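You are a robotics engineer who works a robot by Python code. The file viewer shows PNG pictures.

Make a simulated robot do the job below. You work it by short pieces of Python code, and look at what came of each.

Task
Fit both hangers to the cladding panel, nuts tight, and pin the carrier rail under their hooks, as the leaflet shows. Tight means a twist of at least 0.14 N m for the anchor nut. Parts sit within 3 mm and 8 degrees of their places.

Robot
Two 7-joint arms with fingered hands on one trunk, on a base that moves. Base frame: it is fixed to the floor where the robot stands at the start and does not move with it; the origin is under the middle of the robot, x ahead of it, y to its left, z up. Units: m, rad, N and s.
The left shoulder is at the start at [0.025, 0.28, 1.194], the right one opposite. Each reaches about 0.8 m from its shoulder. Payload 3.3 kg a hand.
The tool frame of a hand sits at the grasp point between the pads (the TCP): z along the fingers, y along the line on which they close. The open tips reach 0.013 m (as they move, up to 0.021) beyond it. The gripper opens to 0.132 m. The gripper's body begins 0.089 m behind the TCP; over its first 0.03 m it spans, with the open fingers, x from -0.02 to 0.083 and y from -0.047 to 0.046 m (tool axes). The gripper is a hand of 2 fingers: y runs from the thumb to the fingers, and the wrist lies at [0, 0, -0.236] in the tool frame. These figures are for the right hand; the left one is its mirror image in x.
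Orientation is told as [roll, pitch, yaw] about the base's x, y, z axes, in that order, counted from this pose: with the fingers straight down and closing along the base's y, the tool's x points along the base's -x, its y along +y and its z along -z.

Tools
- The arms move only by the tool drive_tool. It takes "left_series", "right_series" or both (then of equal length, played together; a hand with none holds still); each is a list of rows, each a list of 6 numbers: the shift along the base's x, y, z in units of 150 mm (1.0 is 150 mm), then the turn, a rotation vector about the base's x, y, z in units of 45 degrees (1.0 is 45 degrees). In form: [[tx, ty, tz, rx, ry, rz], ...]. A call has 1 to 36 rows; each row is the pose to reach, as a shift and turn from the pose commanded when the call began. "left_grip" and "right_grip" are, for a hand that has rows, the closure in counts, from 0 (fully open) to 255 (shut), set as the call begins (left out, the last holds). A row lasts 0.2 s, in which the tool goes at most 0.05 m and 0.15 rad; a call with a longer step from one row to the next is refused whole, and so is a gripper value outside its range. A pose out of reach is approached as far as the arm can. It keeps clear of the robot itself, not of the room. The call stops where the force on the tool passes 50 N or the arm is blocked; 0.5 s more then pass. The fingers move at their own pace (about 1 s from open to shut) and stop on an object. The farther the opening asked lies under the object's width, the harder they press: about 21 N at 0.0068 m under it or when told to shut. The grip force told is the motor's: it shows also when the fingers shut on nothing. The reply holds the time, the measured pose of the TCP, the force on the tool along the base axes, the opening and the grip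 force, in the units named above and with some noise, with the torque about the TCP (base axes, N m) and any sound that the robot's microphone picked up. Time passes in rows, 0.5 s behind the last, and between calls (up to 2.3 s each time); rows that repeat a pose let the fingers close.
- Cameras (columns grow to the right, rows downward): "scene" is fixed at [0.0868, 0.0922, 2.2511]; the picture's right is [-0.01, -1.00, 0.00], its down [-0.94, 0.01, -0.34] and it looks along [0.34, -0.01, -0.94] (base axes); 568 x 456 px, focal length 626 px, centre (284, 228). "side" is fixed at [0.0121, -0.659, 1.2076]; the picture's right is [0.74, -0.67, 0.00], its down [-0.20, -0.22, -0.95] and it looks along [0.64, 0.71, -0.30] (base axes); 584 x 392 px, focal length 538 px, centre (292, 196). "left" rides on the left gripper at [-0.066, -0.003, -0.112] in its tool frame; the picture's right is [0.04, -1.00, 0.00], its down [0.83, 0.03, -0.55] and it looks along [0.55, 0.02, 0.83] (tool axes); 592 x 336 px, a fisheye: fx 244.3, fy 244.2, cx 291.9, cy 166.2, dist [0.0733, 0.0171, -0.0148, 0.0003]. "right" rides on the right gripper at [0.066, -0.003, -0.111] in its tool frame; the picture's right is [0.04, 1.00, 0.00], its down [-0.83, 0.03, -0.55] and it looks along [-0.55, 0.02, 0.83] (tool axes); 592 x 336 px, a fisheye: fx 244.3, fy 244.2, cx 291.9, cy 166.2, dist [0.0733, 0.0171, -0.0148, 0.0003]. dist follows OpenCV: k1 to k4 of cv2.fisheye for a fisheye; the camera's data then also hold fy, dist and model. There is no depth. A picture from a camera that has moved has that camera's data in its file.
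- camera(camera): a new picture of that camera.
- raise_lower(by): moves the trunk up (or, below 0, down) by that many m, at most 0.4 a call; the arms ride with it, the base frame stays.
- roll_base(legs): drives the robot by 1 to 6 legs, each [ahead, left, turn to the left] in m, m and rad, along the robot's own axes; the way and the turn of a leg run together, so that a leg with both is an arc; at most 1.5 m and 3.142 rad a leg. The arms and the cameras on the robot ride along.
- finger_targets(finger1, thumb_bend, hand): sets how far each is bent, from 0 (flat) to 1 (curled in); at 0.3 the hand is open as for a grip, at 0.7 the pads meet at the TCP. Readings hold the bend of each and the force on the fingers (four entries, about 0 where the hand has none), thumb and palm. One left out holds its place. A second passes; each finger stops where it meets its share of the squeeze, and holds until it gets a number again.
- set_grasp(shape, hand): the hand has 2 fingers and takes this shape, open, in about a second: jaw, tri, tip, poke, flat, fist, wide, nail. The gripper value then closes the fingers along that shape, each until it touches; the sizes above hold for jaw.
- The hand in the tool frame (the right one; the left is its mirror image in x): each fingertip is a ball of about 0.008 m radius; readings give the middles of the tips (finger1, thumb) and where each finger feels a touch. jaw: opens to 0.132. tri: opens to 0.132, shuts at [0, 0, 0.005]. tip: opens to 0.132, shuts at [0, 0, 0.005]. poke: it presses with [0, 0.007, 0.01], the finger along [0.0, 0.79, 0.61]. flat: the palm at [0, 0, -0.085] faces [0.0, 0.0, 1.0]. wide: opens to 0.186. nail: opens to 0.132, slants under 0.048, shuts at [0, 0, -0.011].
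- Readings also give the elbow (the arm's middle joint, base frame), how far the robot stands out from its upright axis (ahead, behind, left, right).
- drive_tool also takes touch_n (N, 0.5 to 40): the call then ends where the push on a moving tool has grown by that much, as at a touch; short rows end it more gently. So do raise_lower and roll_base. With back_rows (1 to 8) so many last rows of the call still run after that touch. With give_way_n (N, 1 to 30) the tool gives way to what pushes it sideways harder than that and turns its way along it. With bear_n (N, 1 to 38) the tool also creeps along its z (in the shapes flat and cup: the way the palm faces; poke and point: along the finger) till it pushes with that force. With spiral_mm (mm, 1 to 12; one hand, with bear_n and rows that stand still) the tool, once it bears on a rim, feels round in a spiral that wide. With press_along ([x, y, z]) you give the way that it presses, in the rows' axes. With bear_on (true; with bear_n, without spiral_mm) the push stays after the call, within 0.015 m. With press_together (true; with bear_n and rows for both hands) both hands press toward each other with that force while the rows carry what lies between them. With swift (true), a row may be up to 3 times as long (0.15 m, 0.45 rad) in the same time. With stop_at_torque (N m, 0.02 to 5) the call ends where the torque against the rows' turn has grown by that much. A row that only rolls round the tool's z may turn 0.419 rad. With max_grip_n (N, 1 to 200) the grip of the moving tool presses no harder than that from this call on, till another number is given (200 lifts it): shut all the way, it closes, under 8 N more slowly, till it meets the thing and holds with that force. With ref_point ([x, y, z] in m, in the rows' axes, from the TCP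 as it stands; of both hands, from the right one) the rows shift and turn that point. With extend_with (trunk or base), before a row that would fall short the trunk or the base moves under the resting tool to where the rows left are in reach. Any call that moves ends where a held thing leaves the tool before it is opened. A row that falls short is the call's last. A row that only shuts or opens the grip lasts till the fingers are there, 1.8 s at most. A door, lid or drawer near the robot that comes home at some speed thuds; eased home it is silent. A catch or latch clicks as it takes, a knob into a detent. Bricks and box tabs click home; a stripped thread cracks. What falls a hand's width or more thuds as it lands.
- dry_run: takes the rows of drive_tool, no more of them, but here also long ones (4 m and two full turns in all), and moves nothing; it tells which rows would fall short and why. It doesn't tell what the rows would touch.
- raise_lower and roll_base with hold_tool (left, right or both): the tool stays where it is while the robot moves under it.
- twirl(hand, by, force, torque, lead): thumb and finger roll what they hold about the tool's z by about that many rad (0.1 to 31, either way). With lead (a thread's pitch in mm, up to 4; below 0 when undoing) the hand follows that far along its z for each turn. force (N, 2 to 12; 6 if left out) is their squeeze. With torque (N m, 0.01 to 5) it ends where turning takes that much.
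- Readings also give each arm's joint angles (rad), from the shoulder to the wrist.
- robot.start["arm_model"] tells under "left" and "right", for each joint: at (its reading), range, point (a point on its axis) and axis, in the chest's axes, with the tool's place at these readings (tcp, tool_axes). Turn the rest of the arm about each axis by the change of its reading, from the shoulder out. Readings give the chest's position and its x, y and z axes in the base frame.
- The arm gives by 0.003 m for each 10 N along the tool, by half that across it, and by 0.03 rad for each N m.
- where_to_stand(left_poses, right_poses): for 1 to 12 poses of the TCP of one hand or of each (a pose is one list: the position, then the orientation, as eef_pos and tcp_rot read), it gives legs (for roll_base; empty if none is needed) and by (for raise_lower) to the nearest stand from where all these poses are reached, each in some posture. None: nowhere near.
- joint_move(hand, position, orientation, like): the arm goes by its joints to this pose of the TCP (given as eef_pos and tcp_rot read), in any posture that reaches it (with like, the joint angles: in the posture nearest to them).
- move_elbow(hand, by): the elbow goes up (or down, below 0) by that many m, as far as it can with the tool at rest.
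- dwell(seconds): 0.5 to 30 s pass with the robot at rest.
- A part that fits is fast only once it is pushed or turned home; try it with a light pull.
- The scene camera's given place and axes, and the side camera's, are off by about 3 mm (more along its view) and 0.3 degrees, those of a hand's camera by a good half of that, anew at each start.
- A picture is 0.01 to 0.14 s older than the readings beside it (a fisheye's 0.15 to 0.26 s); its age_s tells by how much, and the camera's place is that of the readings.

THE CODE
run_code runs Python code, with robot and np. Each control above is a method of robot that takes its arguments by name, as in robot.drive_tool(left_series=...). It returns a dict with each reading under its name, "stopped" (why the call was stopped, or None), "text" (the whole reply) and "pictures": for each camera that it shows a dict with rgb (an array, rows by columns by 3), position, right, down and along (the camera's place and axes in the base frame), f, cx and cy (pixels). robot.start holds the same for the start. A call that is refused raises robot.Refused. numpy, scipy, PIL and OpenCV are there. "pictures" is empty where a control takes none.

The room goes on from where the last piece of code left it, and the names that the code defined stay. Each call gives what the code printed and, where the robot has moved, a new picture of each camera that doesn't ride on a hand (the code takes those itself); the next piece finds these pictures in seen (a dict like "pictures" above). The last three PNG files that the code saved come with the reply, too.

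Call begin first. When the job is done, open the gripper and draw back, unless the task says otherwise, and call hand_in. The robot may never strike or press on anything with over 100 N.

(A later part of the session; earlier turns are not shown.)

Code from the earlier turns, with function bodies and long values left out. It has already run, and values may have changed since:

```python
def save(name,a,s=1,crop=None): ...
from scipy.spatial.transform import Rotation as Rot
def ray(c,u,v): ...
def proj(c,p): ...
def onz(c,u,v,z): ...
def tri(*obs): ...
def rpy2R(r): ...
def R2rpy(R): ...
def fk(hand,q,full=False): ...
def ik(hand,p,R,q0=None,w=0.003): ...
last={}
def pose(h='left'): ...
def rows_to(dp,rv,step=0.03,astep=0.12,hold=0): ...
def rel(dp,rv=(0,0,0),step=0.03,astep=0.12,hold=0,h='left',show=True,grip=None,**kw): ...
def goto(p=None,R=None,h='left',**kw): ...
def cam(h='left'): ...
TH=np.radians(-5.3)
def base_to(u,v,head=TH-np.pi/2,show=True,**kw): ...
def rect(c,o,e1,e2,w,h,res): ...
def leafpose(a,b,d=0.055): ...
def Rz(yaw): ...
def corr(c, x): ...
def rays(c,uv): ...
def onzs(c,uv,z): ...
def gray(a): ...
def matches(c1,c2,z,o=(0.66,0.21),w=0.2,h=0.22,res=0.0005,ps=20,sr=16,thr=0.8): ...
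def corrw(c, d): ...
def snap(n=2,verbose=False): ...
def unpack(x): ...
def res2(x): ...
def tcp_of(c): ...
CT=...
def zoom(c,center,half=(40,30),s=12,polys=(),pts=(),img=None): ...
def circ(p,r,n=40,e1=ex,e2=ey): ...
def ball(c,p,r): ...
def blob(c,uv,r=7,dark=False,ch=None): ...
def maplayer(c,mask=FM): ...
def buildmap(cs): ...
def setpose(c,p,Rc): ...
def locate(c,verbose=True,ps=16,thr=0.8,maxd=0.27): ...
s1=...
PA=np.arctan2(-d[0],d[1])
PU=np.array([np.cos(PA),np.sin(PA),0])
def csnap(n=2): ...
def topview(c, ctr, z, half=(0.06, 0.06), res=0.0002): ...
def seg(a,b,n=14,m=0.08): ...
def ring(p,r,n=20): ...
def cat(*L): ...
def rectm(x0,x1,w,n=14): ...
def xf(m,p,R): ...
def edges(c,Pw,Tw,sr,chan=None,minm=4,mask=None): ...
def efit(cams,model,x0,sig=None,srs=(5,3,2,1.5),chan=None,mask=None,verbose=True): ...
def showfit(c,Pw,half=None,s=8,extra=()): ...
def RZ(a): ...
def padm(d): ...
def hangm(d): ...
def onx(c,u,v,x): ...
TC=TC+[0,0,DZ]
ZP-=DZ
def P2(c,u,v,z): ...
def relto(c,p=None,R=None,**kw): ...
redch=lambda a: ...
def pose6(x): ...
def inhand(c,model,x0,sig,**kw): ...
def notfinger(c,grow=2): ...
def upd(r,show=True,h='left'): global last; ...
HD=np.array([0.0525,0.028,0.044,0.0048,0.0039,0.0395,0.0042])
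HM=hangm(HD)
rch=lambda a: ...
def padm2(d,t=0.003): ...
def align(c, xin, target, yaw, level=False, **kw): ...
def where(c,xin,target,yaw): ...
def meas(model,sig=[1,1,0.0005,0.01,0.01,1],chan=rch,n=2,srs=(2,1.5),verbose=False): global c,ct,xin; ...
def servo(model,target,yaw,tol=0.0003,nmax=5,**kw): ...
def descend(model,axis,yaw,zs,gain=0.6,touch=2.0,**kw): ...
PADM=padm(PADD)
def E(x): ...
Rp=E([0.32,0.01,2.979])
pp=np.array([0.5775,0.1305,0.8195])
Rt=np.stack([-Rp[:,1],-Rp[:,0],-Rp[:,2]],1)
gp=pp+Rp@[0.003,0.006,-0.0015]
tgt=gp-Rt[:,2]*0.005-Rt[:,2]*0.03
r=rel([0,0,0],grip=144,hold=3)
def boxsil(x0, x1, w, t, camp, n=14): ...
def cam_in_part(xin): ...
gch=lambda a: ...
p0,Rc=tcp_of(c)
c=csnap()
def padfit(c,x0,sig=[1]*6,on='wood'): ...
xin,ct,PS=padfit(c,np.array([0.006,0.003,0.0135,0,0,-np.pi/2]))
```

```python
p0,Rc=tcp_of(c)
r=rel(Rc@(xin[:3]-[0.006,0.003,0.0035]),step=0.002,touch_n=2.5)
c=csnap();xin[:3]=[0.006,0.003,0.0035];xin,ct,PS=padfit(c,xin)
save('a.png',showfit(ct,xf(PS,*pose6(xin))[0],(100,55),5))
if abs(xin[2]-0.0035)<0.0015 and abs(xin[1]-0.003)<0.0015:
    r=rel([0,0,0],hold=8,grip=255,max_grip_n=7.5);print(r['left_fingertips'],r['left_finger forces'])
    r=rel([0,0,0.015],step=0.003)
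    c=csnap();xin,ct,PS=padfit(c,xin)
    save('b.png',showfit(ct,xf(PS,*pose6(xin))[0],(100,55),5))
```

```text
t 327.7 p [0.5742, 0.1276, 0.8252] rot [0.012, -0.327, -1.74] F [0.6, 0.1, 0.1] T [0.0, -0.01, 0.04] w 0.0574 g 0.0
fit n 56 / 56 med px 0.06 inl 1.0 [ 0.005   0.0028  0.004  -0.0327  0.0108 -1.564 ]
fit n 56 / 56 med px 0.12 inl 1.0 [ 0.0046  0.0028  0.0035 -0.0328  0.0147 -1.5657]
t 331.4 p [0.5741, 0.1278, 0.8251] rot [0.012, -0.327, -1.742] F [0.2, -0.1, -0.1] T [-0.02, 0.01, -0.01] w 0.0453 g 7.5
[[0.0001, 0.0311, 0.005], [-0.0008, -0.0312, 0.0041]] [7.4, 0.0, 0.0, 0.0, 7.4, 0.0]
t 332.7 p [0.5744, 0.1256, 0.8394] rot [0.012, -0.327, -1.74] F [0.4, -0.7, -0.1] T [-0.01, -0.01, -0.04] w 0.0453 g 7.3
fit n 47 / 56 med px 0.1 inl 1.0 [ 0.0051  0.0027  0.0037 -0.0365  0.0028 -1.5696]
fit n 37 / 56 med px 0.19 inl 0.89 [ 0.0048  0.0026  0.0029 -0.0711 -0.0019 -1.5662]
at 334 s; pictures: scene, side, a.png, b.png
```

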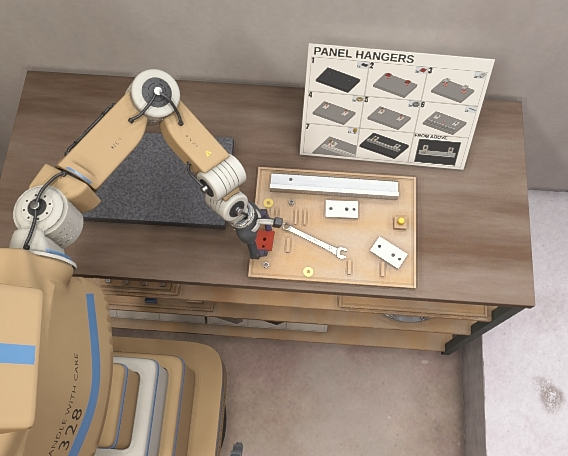

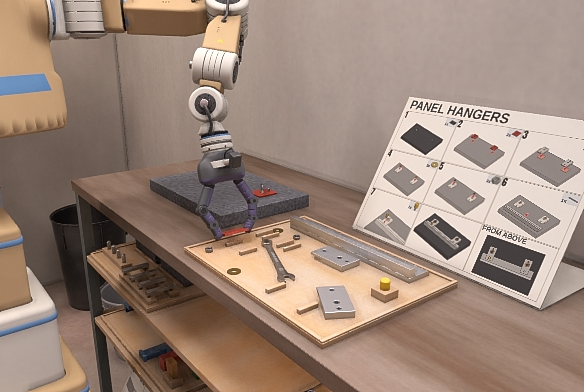

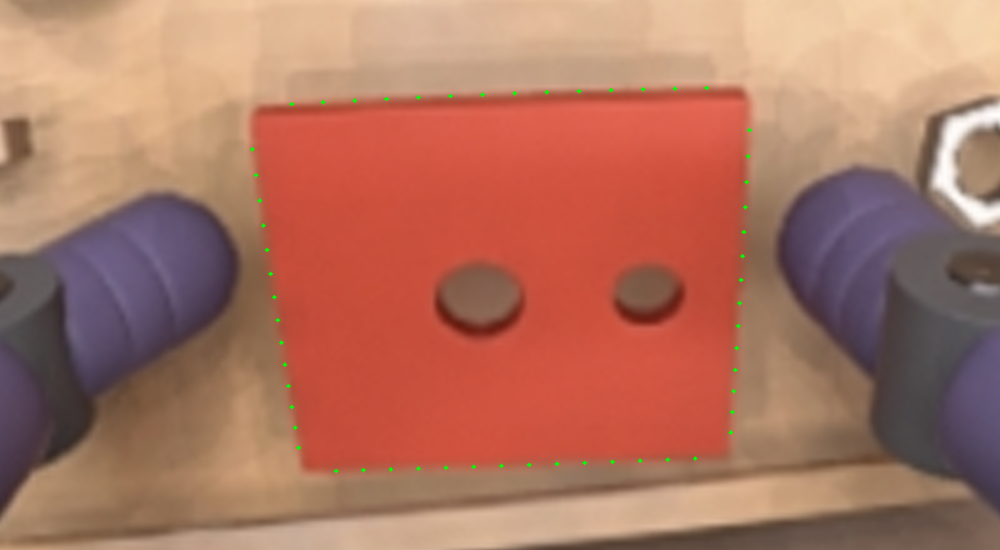

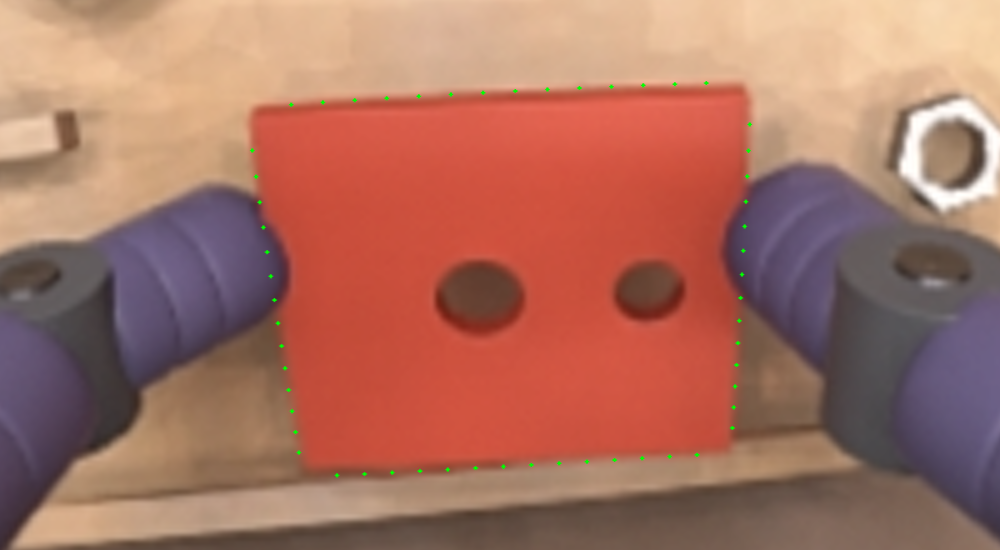

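```python
rel([0,0,0.035],step=0.01)
goto([0.60,0.12,0.885],Rz(-1.70),step=0.01,astep=0.08)
goto(None,Rz(-0.1),astep=0.1);goto(None,Rz(PA+np.pi/2),astep=0.1)
goto([0.68,0.12,0.885],step=0.012)
base_to(0.155,0.90)
goto(s1+[0,0.005,0.022],Rz(PA+np.pi/2),step=0.012)
c=locate(snap(3))
xin,ct,PS=padfit(c,np.array([0.005,0.0027,0.0035,-0.035,0,-1.568]),on='stone')
PM=cat(PS,ring((0,0,0),0.0046),ring((0.018,0,0),0.0037))
xin,ct=inhand(c,PM,xin,[1]*6,chan=rch,mask=notfinger(c),srs=(1.5,1.2))
where(c,xin,s1,PA)
save('b.png',showfit(ct,xf(PM,*pose6(xin))[0],(80,50),7))
```

```text
t 334.8 p [0.5709, 0.1278, 0.8734] rot [0.012, -0.327, -1.74] F [0.9, 0.3, -0.1] T [0.02, -0.01, -0.03] w 0.0453 g 7.0
t 336.3 p [0.604, 0.1186, 0.8847] rot [-0.005, -0.001, -1.704] F [0.1, 0.0, -0.2] T [0.0, 0.05, 0.02] w 0.0451 g 7.5
t 340.1 p [0.6035, 0.12, 0.8865] rot [0.006, 0.005, -0.1] F [-0.8, 0.0, 0.3] T [0.06, -0.02, 0.01] w 0.0451 g 7.8
t 343.7 p [0.6031, 0.1184, 0.8862] rot [-0.003, -0.002, 1.494] F [-0.1, 0.3, -1.1] T [0.02, -0.03, 0.01] w 0.0451 g 7.8
t 345.6 p [0.6793, 0.121, 0.8867] rot [0.002, -0.003, 1.493] F [0.4, 0.2, -1.0] T [-0.05, 0.05, -0.02] w 0.0451 g 7.5
t 348.1 p [0.7088, 0.452, 0.8869] rot [-0.001, -0.001, 1.487] F [-0.1, -0.8, -0.2] T [0.02, 0.02, 0.0] w 0.0451 g 7.3
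base u,v,head 0.15672386744212044 0.8958065189392096 -1.661
t 350.4 p [0.7936, 0.5077, 0.8769] rot [0.001, -0.003, 1.487] F [-0.3, 0.4, 0.7] T [0.01, -0.01, 0.01] w 0.0451 g 7.8
loc n 732 med 0.033 tcp [0.7938 0.5087 0.8771] [ 0.0001 -0.0023  1.4872] read-loc [ 0.0104 -1.4489  0.3104]
fit n 48 / 56 med px 0.07 inl 0.96 [ 0.0052  0.0028  0.0036 -0.0142 -0.0139 -1.5696]
fit n 46 / 56 med px 0.1 inl 0.89 [ 0.0063  0.0028  0.0043  0.01   -0.0368 -1.5676]
fit n 80 / 96 med px 0.11 inl 0.92 [ 0.0051  0.0028  0.0038 -0.0285 -0.0035 -1.5635]
part now [0.7906 0.5039 0.8733] err mm [-2.7726 -0.3541 18.1192] rpy [-0.0138  0.0204 -0.0113]
at 351 s; pictures: scene, side, b.png
```

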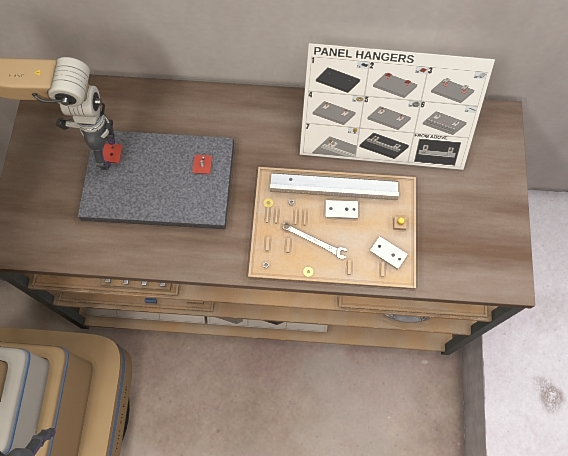

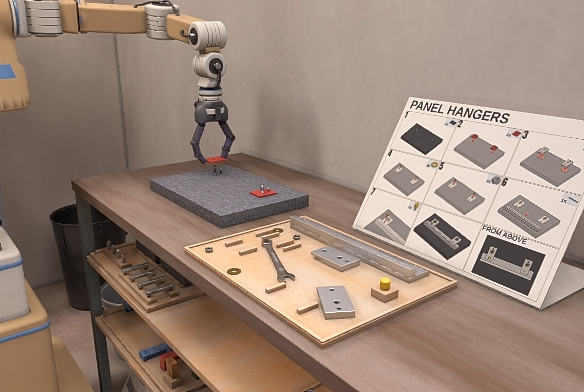

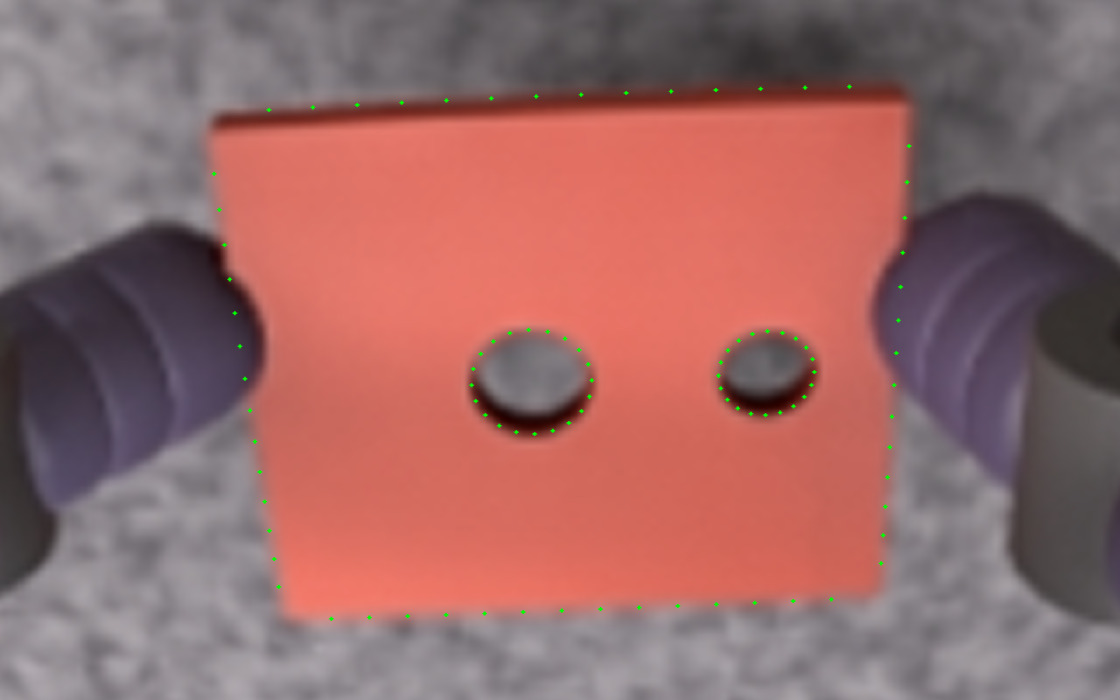

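```python
def meas(model,sig=[1,1,0.0005,0.01,0.01,1],chan=rch,n=2,srs=(2,1.5),verbose=False):
    global c,xin,ct
    c=locate(snap(n),verbose=verbose);ct={**CT,'rgb':c['rgb']}
    if model is not None: xin,ct=inhand(c,model,xin,sig,chan=chan,mask=notfinger(c),srs=srs,verbose=verbose)
    return c
servo(None,s1+[0,0,0.0055],PA,tol=0.0005,nmax=4)
save('a.png',showfit(ct,xf(PM,*pose6(xin))[0],(80,50),5))
descend(None,s1,PA,[0.8545,0.849,0.845])
save('b.png',showfit(ct,xf(PM,*pose6(xin))[0],(80,50),6))
```

```text
part now [0.7906 0.5039 0.8733] err mm [-2.7726 -0.3541 12.6192] rpy [-0.0138  0.0204 -0.0113]
part now [0.7939 0.5051 0.8607] err mm [0.6172 0.8808 0.0183] rpy [-0.02    0.0221  0.0061]
part now [0.793  0.5039 0.8598] err mm [-0.3696 -0.3438 -0.8915] rpy [-0.019   0.0231 -0.0026]
part now [0.7921 0.5036 0.8609] err mm [-1.2682 -0.6018  0.1821] rpy [-0.0189  0.0231 -0.0026]
part now [0.7942 0.5043 0.861 ] err mm [0.8275 0.0774 0.2673] rpy [-0.0189  0.0231 -0.0027]
part now [0.7942 0.5043 0.861 ] err mm [0.8275 0.0774 6.4612] rpy [-0.0189  0.0231 -0.0027]
part now [0.7929 0.5045 0.8541] err mm [-0.3954  0.2045  5.1345] rpy [-0.0188  0.0228 -0.0022]
part now [0.7943 0.5038 0.8493] err mm [ 0.936  -0.4059  4.3002] rpy [-0.0188  0.0232 -0.0026]
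part now [0.7936 0.5045 0.8453] err mm [0.2355 0.3008 0.3179] rpy [-0.0186  0.0233 -0.0027]
[0.8, 0.0, -0.1] 0.0443
at 365 s; pictures: scene, side, a.png, b.png
```

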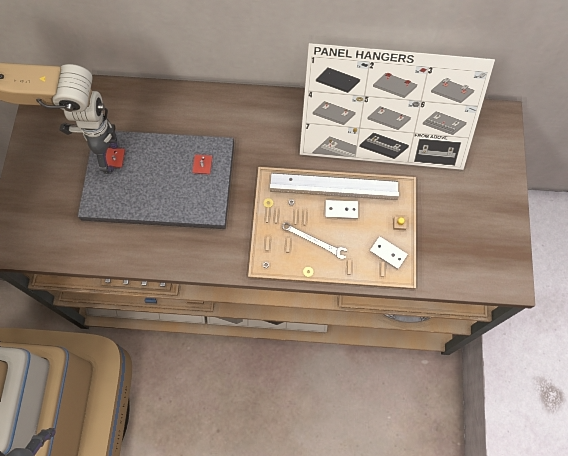

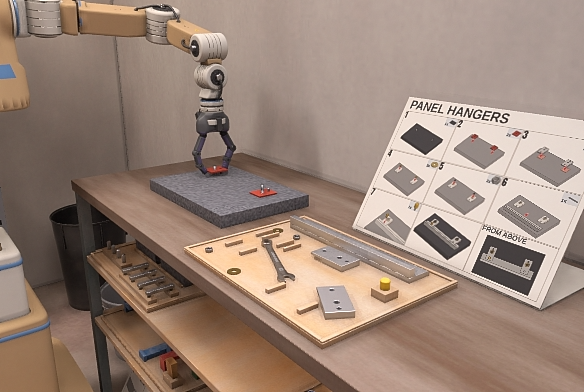

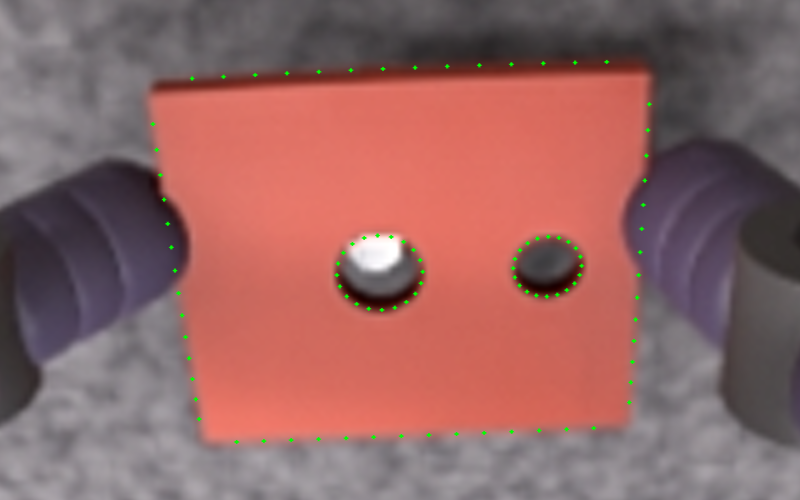

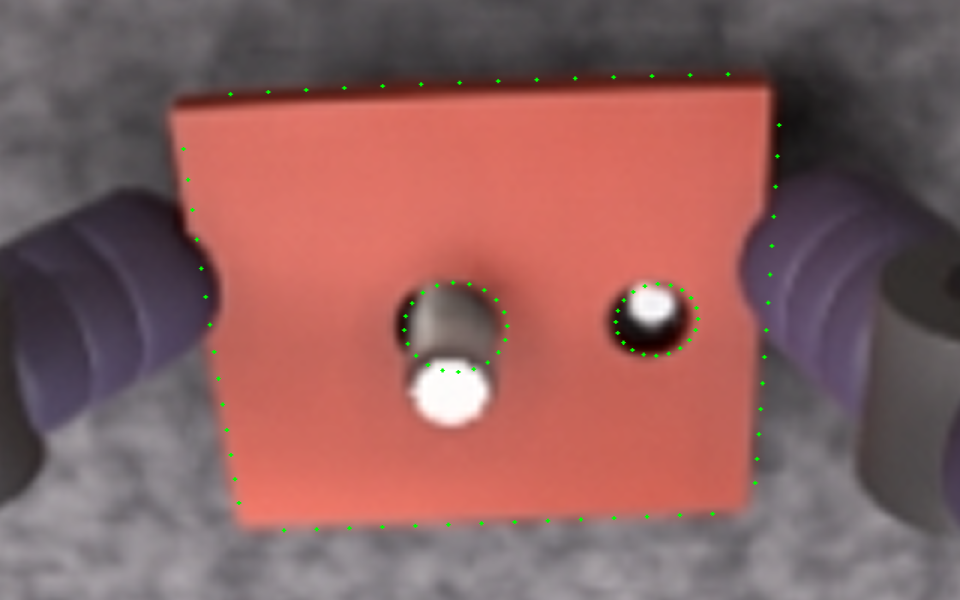

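```python
descend(None,s1+PU*0.0004,PA,[0.837],gain=0.3)
save('a.png',zoom(c,(290,155),(70,50),5))
r=rel([0,0,0],grip=140,hold=4)
r=rel([0,0,0.035],step=0.01)
c=locate(snap())
PSw=boxsil(-0.022,0.028,0.044,0.003,RZ(-PA)@(c['position']-s1))
x=efit([c],lambda x:xf(PSw,x[:3],E(x[3:])),[*s1[:2],ZP+0.003,0,0,PA],chan=redch)
print(x[:3]-[*s1[:2],ZP],x[3:]-[0,0,PA])
save('b.png',zoom(c,proj(c,[*s1[:2],ZP]),(60,50),7))
goto([0.72,0.48,0.895],Rz(TH+np.pi),step=0.02)
base_to(0.155,0.33)
goto([0.6585,-0.062,0.87],Rz(np.radians(87)))
c=csnap();save('c.png',c['rgb'],2)
```

```text
part now [0.7936 0.5045 0.8453] err mm [-0.1632  0.3326  8.3179] rpy [-0.0186  0.0233 -0.0027]
t 366.1 p [0.7968, 0.509, 0.8453] rot [0.003, 0.001, 1.495] F [0.1, -0.7, 0.1] T [0.02, 0.01, -0.01] w 0.0443 g 7.9
    ["stopped in row 5 (left hand): the force on the tool changed by as much as was asked; the commanded pose now lies on the row's line, as far along as the tool got"]
part now [0.7935 0.5047 0.8408] err mm [-0.262   0.463   3.8093] rpy [-0.0186  0.0234 -0.0027]
[0.8, -0.4, 0.2] 0.0443
t 368.8 p [0.797, 0.5092, 0.8449] rot [0.003, 0.001, 1.495] F [-0.7, 0.5, -0.2] T [-0.01, 0.01, 0.01] w 0.0601 g 0.1
t 370.0 p [0.7963, 0.5093, 0.8806] rot [0.003, 0.003, 1.495] F [-0.6, -0.5, 0.0] T [-0.01, 0.03, 0.02] w 0.0601 g 0.1
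loc n 776 med 0.031 tcp [0.7959 0.5101 0.8801] [0.0028 0.003  1.4959] read-loc [ 0.3089 -0.9427  0.2462]
fit n 56 / 56 med px 0.07 inl 1.0 [ 0.7929  0.5048  0.8344  0.0305  0.0008 -0.0902]
[-0.0004  0.0005  0.0043] [ 0.0305  0.0008 -0.0106]
t 374.0 p [0.7207, 0.4814, 0.8955] rot [-0.008, -0.001, 3.049] F [-0.3, 0.1, 0.0] T [0.01, 0.02, 0.02] w 0.0601 g 0.0
t 378.7 p [0.6684, -0.1057, 0.8965] rot [-0.008, -0.003, 3.05] F [-0.8, -0.5, -0.3] T [0.03, 0.0, -0.01] w 0.0601 g 0.1
base u,v,head 0.15447544329781523 0.30296425105603375 -1.656
t 381.7 p [0.6582, -0.0616, 0.8677] rot [0.003, -0.003, 1.514] F [-0.1, -0.4, 1.0] T [0.01, -0.02, 0.01] w 0.0601 g 0.1
at 383 s; pictures: scene, side, a.png, b.png, c.png
```

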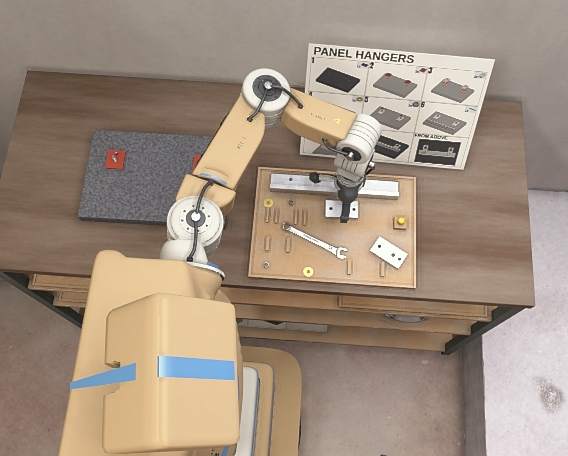

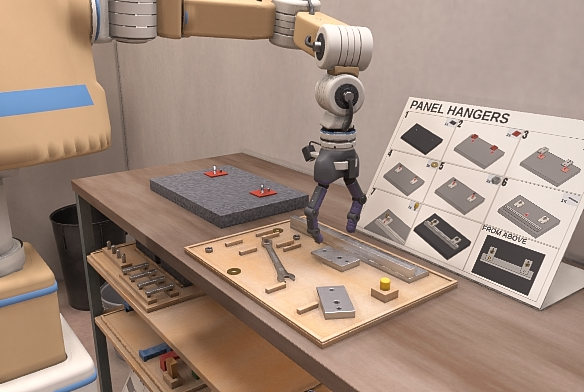

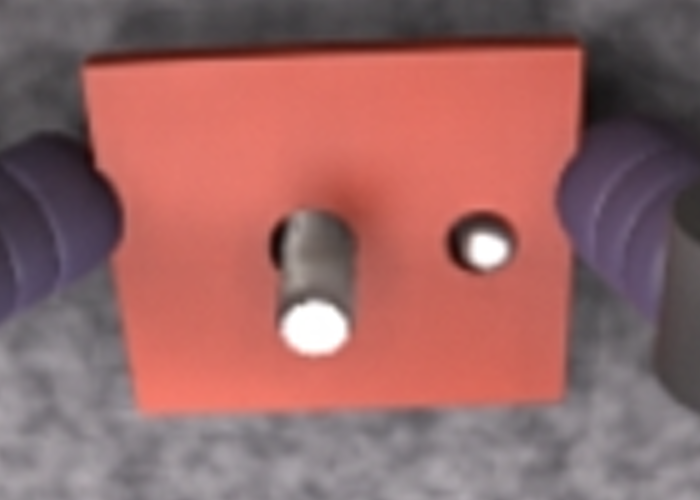

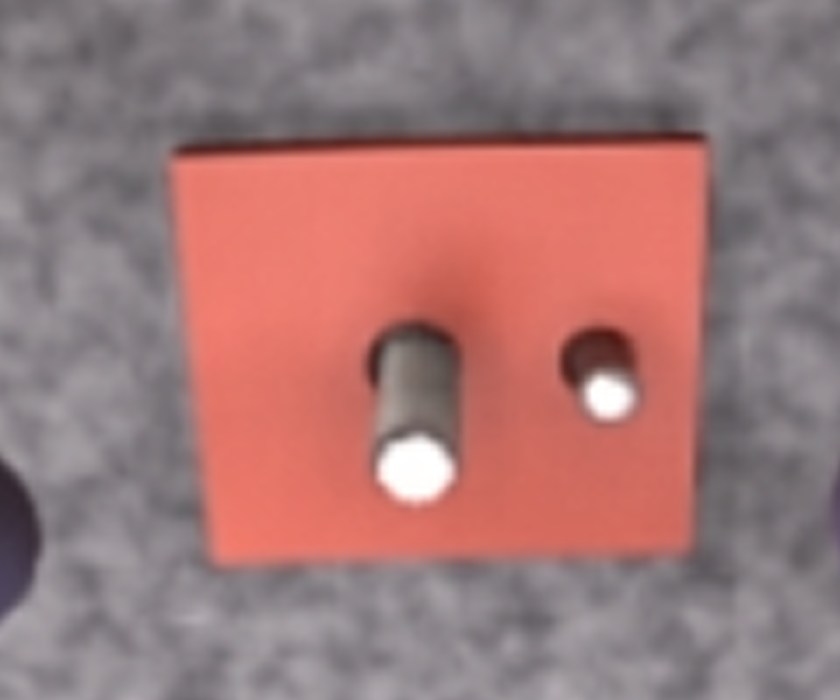

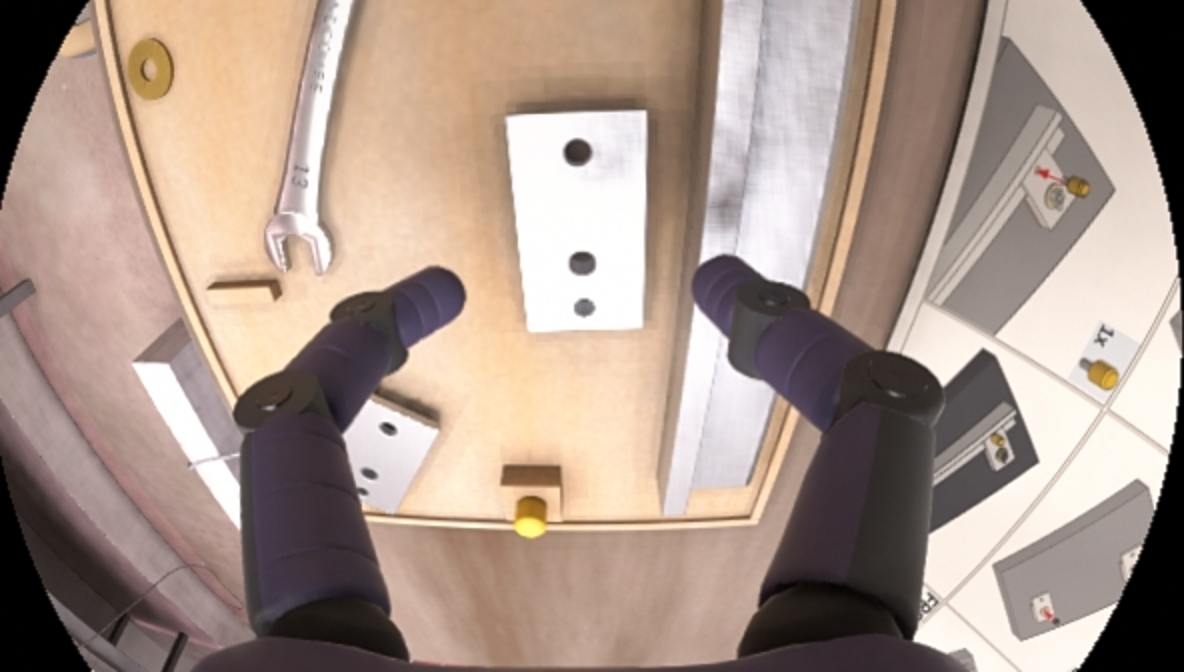

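```python
xh=efit([c],lambda x:xf(HM,x[:3],RZ(x[3])),[*P2(c,582,263,0.822)[:2],0.822,-1.63],chan=lambda a:a[...,2])
hd=RZ(xh[3])[:,0];ctr=xh[:3]-hd*0.0122
r=rel([0,0,0],grip=80,hold=4);print(r['left_fingertips'])
relto(c,ctr+[0,0,0.03],Rz(xh[3]+np.pi/2))
c=csnap()
bch=lambda a:a[...,2]
xin=np.array([0,-0.0122,0.03,0,0,-np.pi/2])
xin,ct=inhand(c,HM,xin,[1,1,1,0.01,0.01,1],chan=bch,mask=notfinger(c),srs=(8,6,4,2,1.5));print(pose6(xin)[1])
save('b.png',showfit(ct,xf(HM,*pose6(xin))[0],(110,55),6))
```

```text
fit n 132 / 132 med px 0.15 inl 1.0 [ 0.6581 -0.0732  0.8198 -1.6307]
t 384.5 p [0.6581, -0.0617, 0.8678] rot [0.003, -0.001, 1.517] F [-0.5, 0.3, -0.1] T [0.0, -0.02, 0.0] w 0.0881 g 0.0
[[0.0002, 0.053, 0.0056], [0.0003, -0.0524, 0.005]]
t 387.8 p [0.6577, -0.0614, 0.8508] rot [0.003, 0.0, -0.062] F [-0.7, 0.3, 1.1] T [-0.01, -0.01, 0.02] w 0.0881 g 0.1
fit n 132 / 132 med px 0.13 inl 1.0 [-0.0012 -0.0118  0.0309  0.0024 -0.0026 -1.5713]
[[-0.0005 -1.      0.0032]
 [-1.      0.0005 -0.0001]
 [ 0.0001 -0.0032 -1.    ]]
at 389 s; pictures: scene, side, b.png
```

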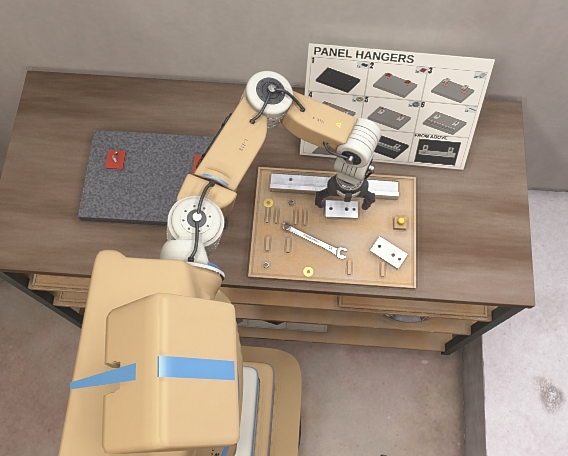

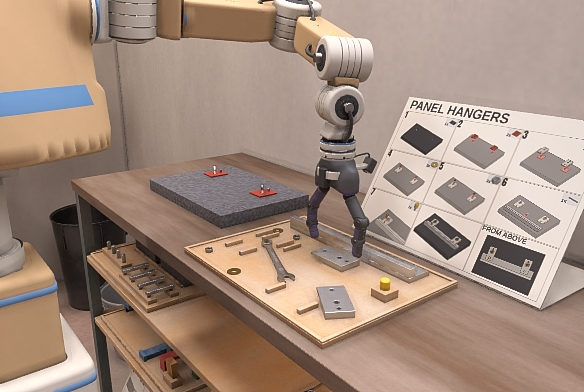

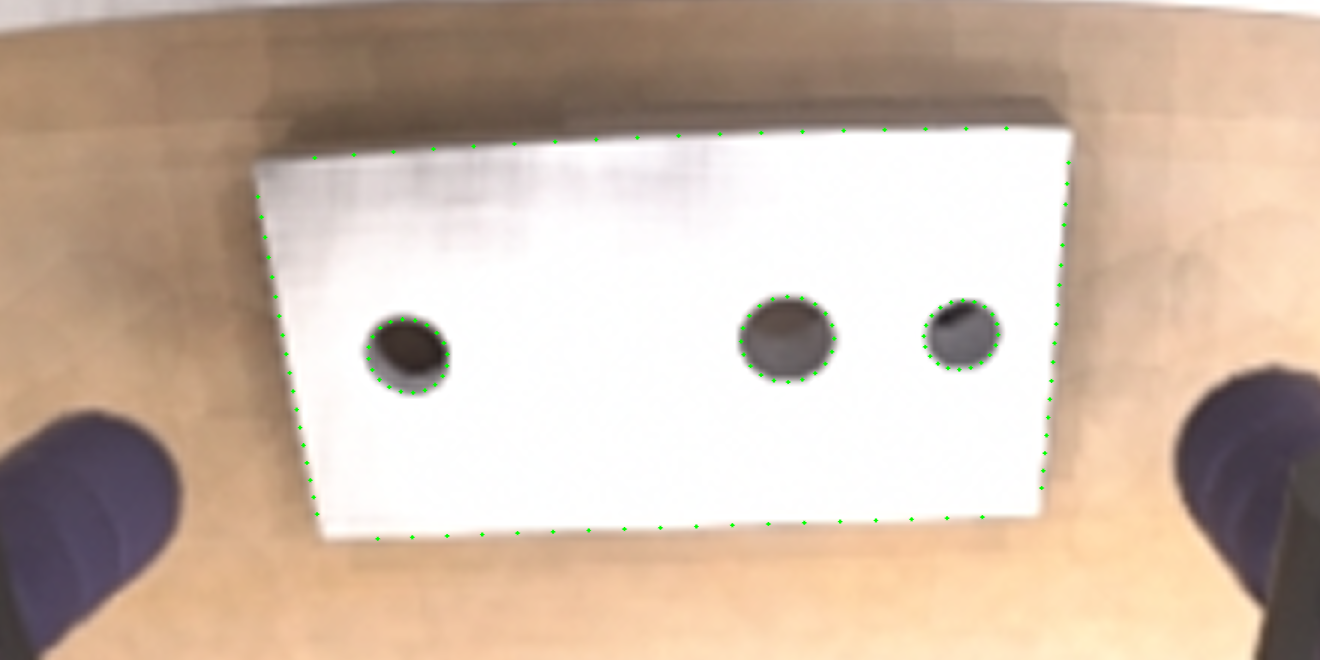

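```python
p0,Rc=tcp_of(c)
r=rel(Rc@(xin[:3]-[0.0,-0.0122,0.008]),step=0.006)
r=rel([0,0,-0.012],step=0.0015,touch_n=2);print(r['left_fingertips'],r['left_finger forces'])
c=csnap(3);ct={**CT,'rgb':c['rgb']}
xin[:3]=[0,-0.0122,0.001]
xin,ct=inhand(c,HM,xin,[1,1,1,0.01,0.01,1],chan=bch,mask=notfinger(c),srs=(8,6,4,2,1.5))
xx_=efit([ct],lambda x:xf(hangm(x[6:]),*pose6(x[:6])),np.r_[xin,HD],sig=[1,1,1,0.003,0.003,1]+[1]*7,chan=bch,mask=notfinger(c),srs=(1.5,1.5))
save('b.png',showfit(ct,xf(hangm(xx_[6:]),*pose6(xx_[:6]))[0],(120,55),6))
```

```text
t 390.0 p [0.6579, -0.0605, 0.8266] rot [0.004, 0.005, -0.055] F [-0.3, -0.2, 0.4] T [-0.01, 0.01, -0.01] w 0.0881 g 0.0
t 391.7 p [0.6592, -0.0611, 0.8226] rot [0.004, 0.006, -0.057] F [0.8, 0.1, 0.6] T [0.02, 0.0, 0.01] w 0.0882 g 0.0
    ["stopped in row 6 (left hand): the force on the tool changed by as much as was asked; the commanded pose now lies on the row's line, as far along as the tool got"]
[[-0.0002, 0.0546, 0.0052], [0.0003, -0.0524, 0.005]] [0.0, 0.0, 0.1, 0.0, 0.0, 0.0]
fit n 132 / 132 med px 0.12 inl 0.92 [ 0.0012 -0.0126  0.003   0.0037 -0.0074 -1.5691]
fit n 132 / 132 med px 0.1 inl 0.99 [ 0.0002 -0.0124  0.0012  0.0057 -0.0089 -1.5702  0.0516  0.0275  0.0434  0.0048  0.004   0.0389  0.0044]
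at 393 s; pictures: scene, side, b.png
```

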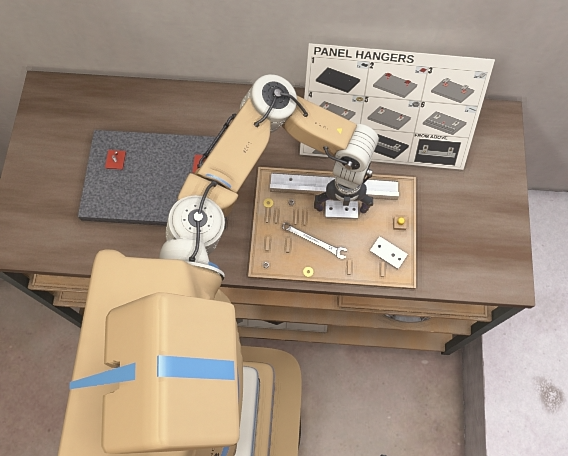

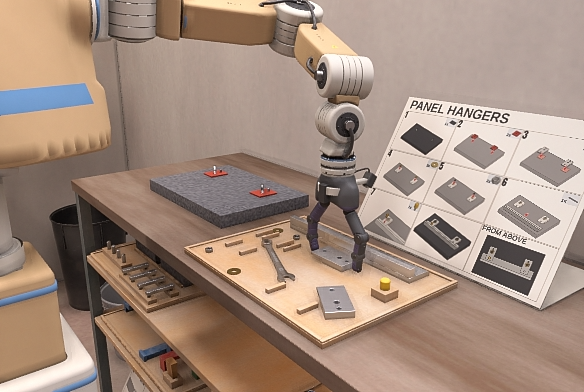

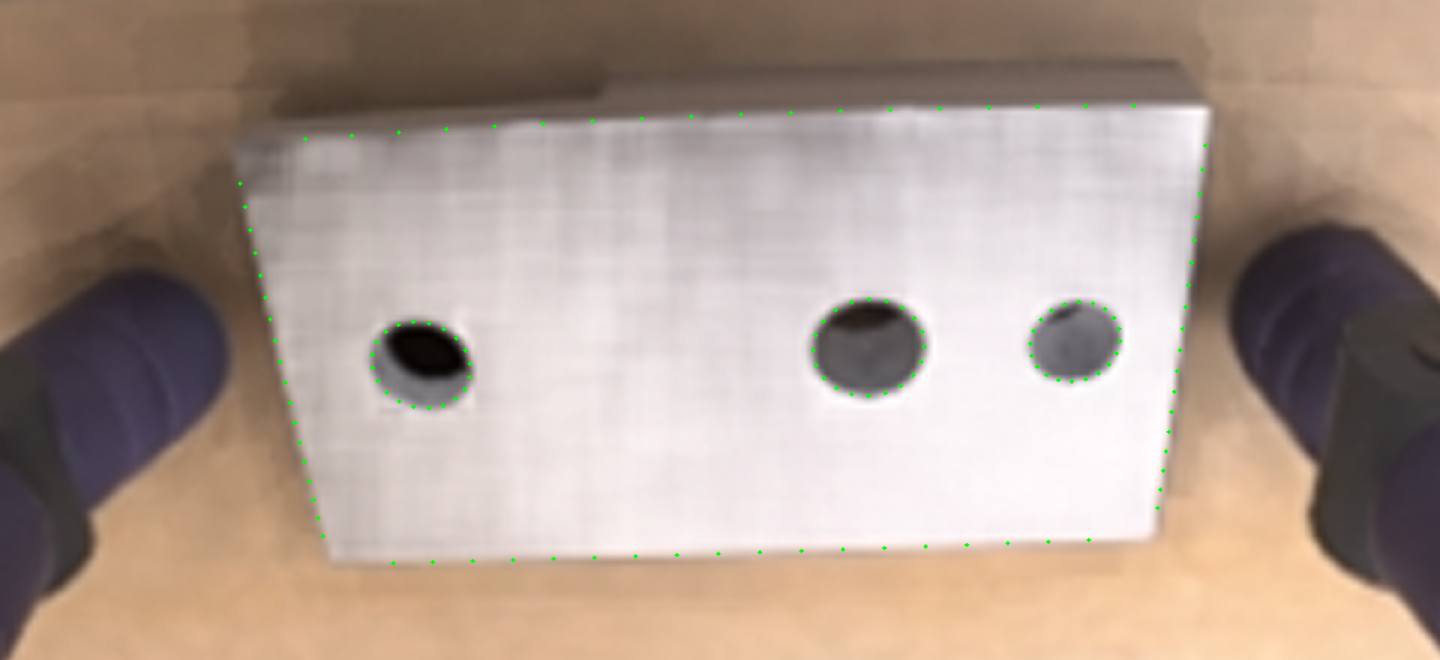

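```python
HD=xx_[6:].copy();HM=hangm(HD);xin=xx_[:6].copy()
rel([0,0,0.0014],show=False)
r=rel([0,0,0],hold=6,grip=255,max_grip_n=12);print(r['left_fingertips'],r['left_finger forces'])
r=rel([0,0,0.008],step=0.002,hold=3)
c=csnap();xin,ct=inhand(c,HM,xin,[1]*6,chan=bch,mask=notfinger(c),srs=(4,2,1.5))
r=rel([-0.01,0,0.055],step=0.01,hold=3)
c=csnap();xin,ct=inhand(c,HM,xin,[1]*6,chan=bch,mask=notfinger(c),srs=(4,2,1.5))
save('b.png',showfit(ct,xf(HM,*pose6(xin))[0],(120,55),5))
```

```text
t 395.2 p [0.658, -0.0621, 0.8239] rot [0.003, 0.006, -0.055] F [0.4, 0.7, 0.3] T [0.05, 0.03, -0.01] w 0.0743 g 11.9
[[0.0001, 0.044, 0.0049], [-0.0001, -0.0466, 0.0045]] [11.2, 0.0, 0.0, 0.1, 11.3, 0.0]
t 396.7 p [0.6596, -0.0596, 0.8313] rot [0.003, 0.006, -0.055] F [-0.2, -0.8, -1.5] T [0.0, 0.01, 0.01] w 0.0743 g 12.2
fit n 120 / 132 med px 0.13 inl 0.98 [-0.0009 -0.013   0.0015  0.0104 -0.0086 -1.572 ]
t 399.6 p [0.6499, -0.0594, 0.887] rot [0.003, 0.006, -0.055] F [0.8, 0.4, 0.4] T [0.03, 0.02, -0.02] w 0.0743 g 12.0
fit n 119 / 132 med px 0.19 inl 0.92 [-0.0008 -0.0131  0.0019 -0.0052 -0.0095 -1.5677]
at 401 s; pictures: scene, side, b.png
```

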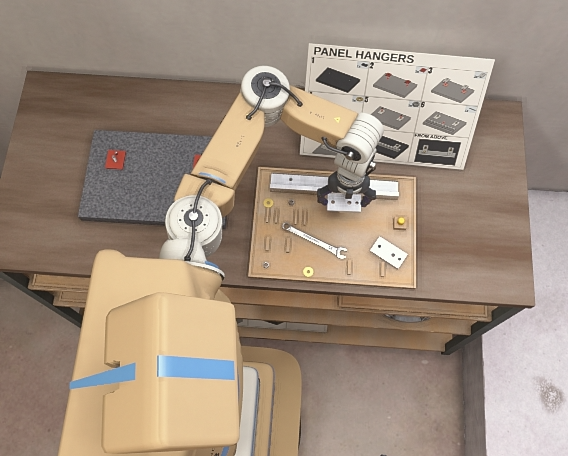

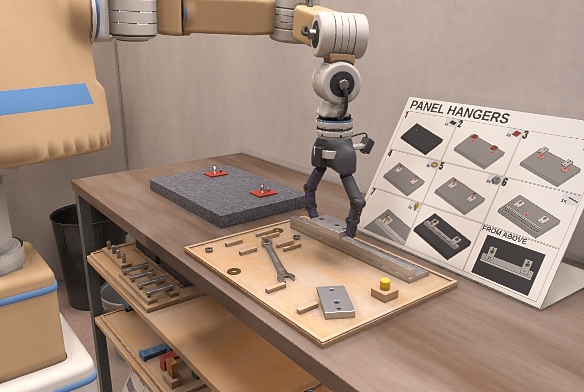

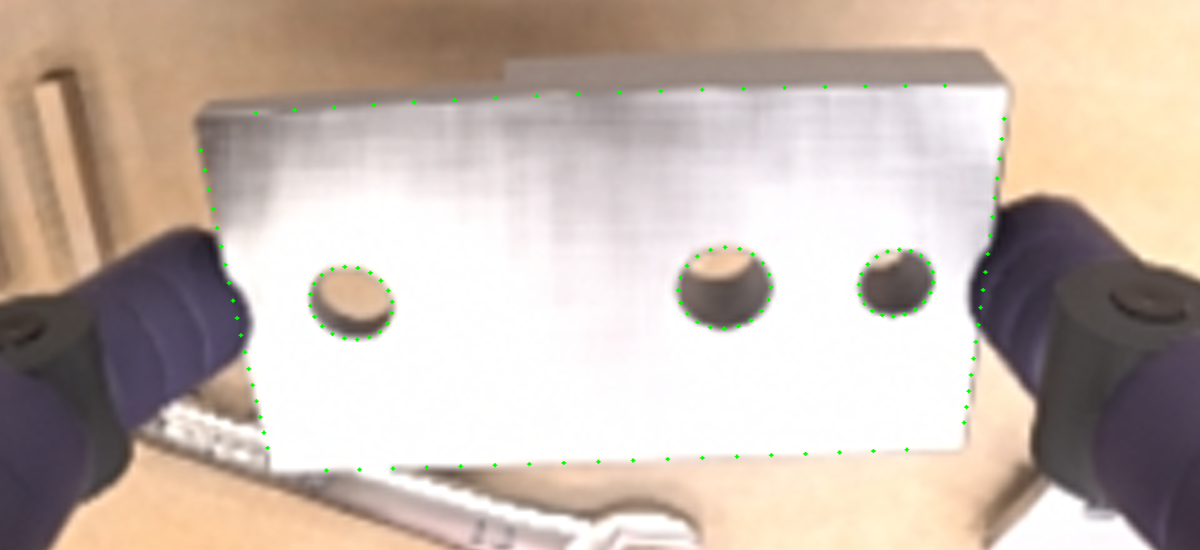

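```python
goto([0.65,-0.05,0.89],Rz(PA+np.pi/2),astep=0.1)
base_to(0.155,0.90)
goto(s1-PU*0.013+[0,0,0.03],Rz(PA+np.pi/2),step=0.012)
c=locate(snap(3))
xin,ct=inhand(c,HM,xin,[1]*6,chan=bch,mask=notfinger(c),srs=(4,2,1.5))
where(c,xin,s1,PA)
save('b.png',showfit(ct,xf(HM,*pose6(xin))[0],(120,55),5))
```

```text
t 404.4 p [0.6493, -0.0514, 0.8886] rot [-0.001, -0.004, 1.488] F [0.0, 0.2, -1.0] T [0.04, -0.02, 0.01] w 0.0743 g 12.3
t 408.2 p [0.7072, 0.575, 0.8899] rot [-0.002, -0.001, 1.511] F [0.4, 0.4, -1.5] T [0.01, 0.03, -0.02] w 0.0743 g 12.2
base u,v,head 0.14719826081218498 0.9259555291772213 -1.629
t 410.5 p [0.7817, 0.5051, 0.8833] rot [0.002, 0.003, 1.491] F [0.5, 0.0, -0.4] T [-0.01, 0.01, -0.05] w 0.0743 g 12.0
loc n 650 med 0.031 tcp [0.7823 0.505  0.8832] [0.0003 0.0025 1.4925] read-loc [-0.5731  0.0438 -0.104 ]
fit n 119 / 132 med px 0.12 inl 1.0 [-0.0008 -0.013   0.0016 -0.0002 -0.0073 -1.5669]
part now [0.7953 0.5047 0.8816] err mm [ 2.0085  0.4922 26.4516] rpy [ 0.0021  0.0051 -0.0026]
at 412 s; pictures: scene, side, b.png
```

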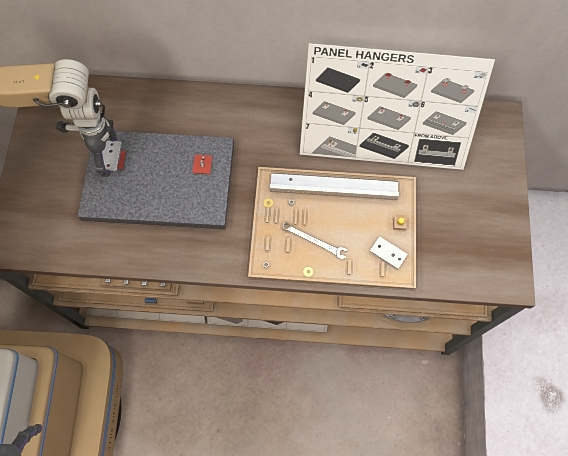

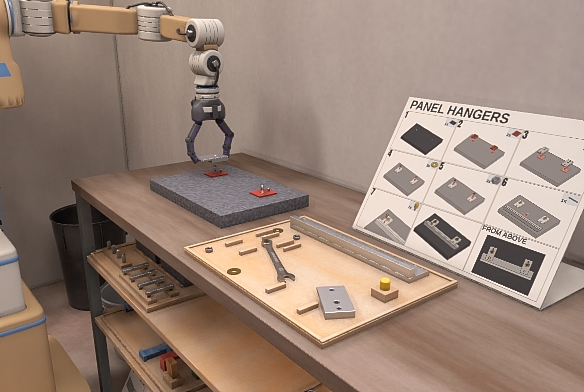

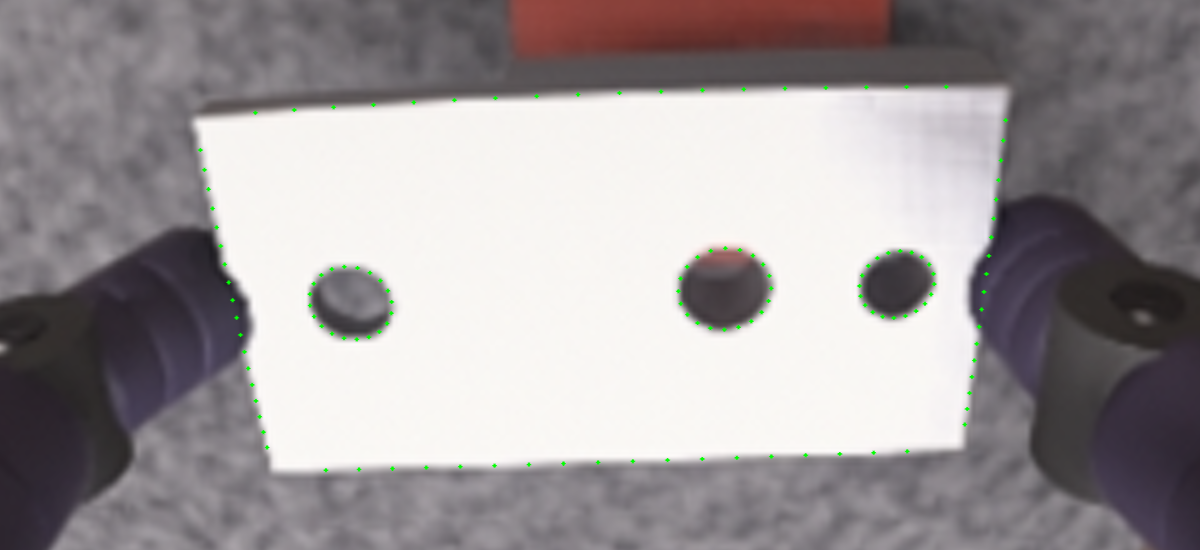

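```python
servo(None,s1+[0,0,0.0145],PA,tol=0.0006,nmax=4)
descend(HM,s1,PA,[0.8635,0.857,0.851,0.843],touch=2.5,chan=bch,sig=[1,1,0.0005,0.02,0.02,1],gain=0.5)
save('b.png',showfit(ct,xf(HM,*pose6(xin))[0],(120,55),5))
```

```text
part now [0.7953 0.5047 0.8816] err mm [ 2.0085  0.4922 11.9516] rpy [ 0.0021  0.0051 -0.0026]
part now [0.7917 0.5048 0.8702] err mm [-1.6379  0.524   0.5089] rpy [ 0.0023  0.0054 -0.0026]
part now [0.7942 0.5042 0.8696] err mm [ 0.8337 -0.0261 -0.0749] rpy [ 0.0022  0.0055 -0.0026]
part now [0.7934 0.5048 0.8704] err mm [0.049  0.503  0.7229] rpy [ 0.0022  0.0054 -0.0027]
part now [0.7934 0.5048 0.8704] err mm [0.049  0.503  6.9168] rpy [ 0.0022  0.0054 -0.0027]
part now [0.794  0.5043 0.863 ] err mm [0.6211 0.0828 5.9658] rpy [ 0.0025  0.0036 -0.0015]
part now [0.7935 0.5046 0.8567] err mm [0.1588 0.3603 5.6898] rpy [ 0.0015  0.0042 -0.0019]
part now [0.7927 0.5045 0.8517] err mm [-0.6307  0.222   8.729 ] rpy [ 0.0038  0.0053 -0.0026]
t 425.9 p [0.7803, 0.5032, 0.848] rot [0.0, 0.003, 1.493] F [-0.1, 1.3, -0.2] T [-0.02, -0.03, 0.03] w 0.0742 g 11.8
    ["stopped in row 6 (left hand): the force on the tool changed by as much as was asked; the commanded pose now lies on the row's line, as far along as the tool got"]
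part now [0.7928 0.504  0.8465] err mm [-0.5361 -0.2068  3.5042] rpy [ 0.0027  0.0043 -0.001 ]
[0.6, -0.2, -0.3] 0.0742
at 427 s; pictures: scene, side, b.png
```

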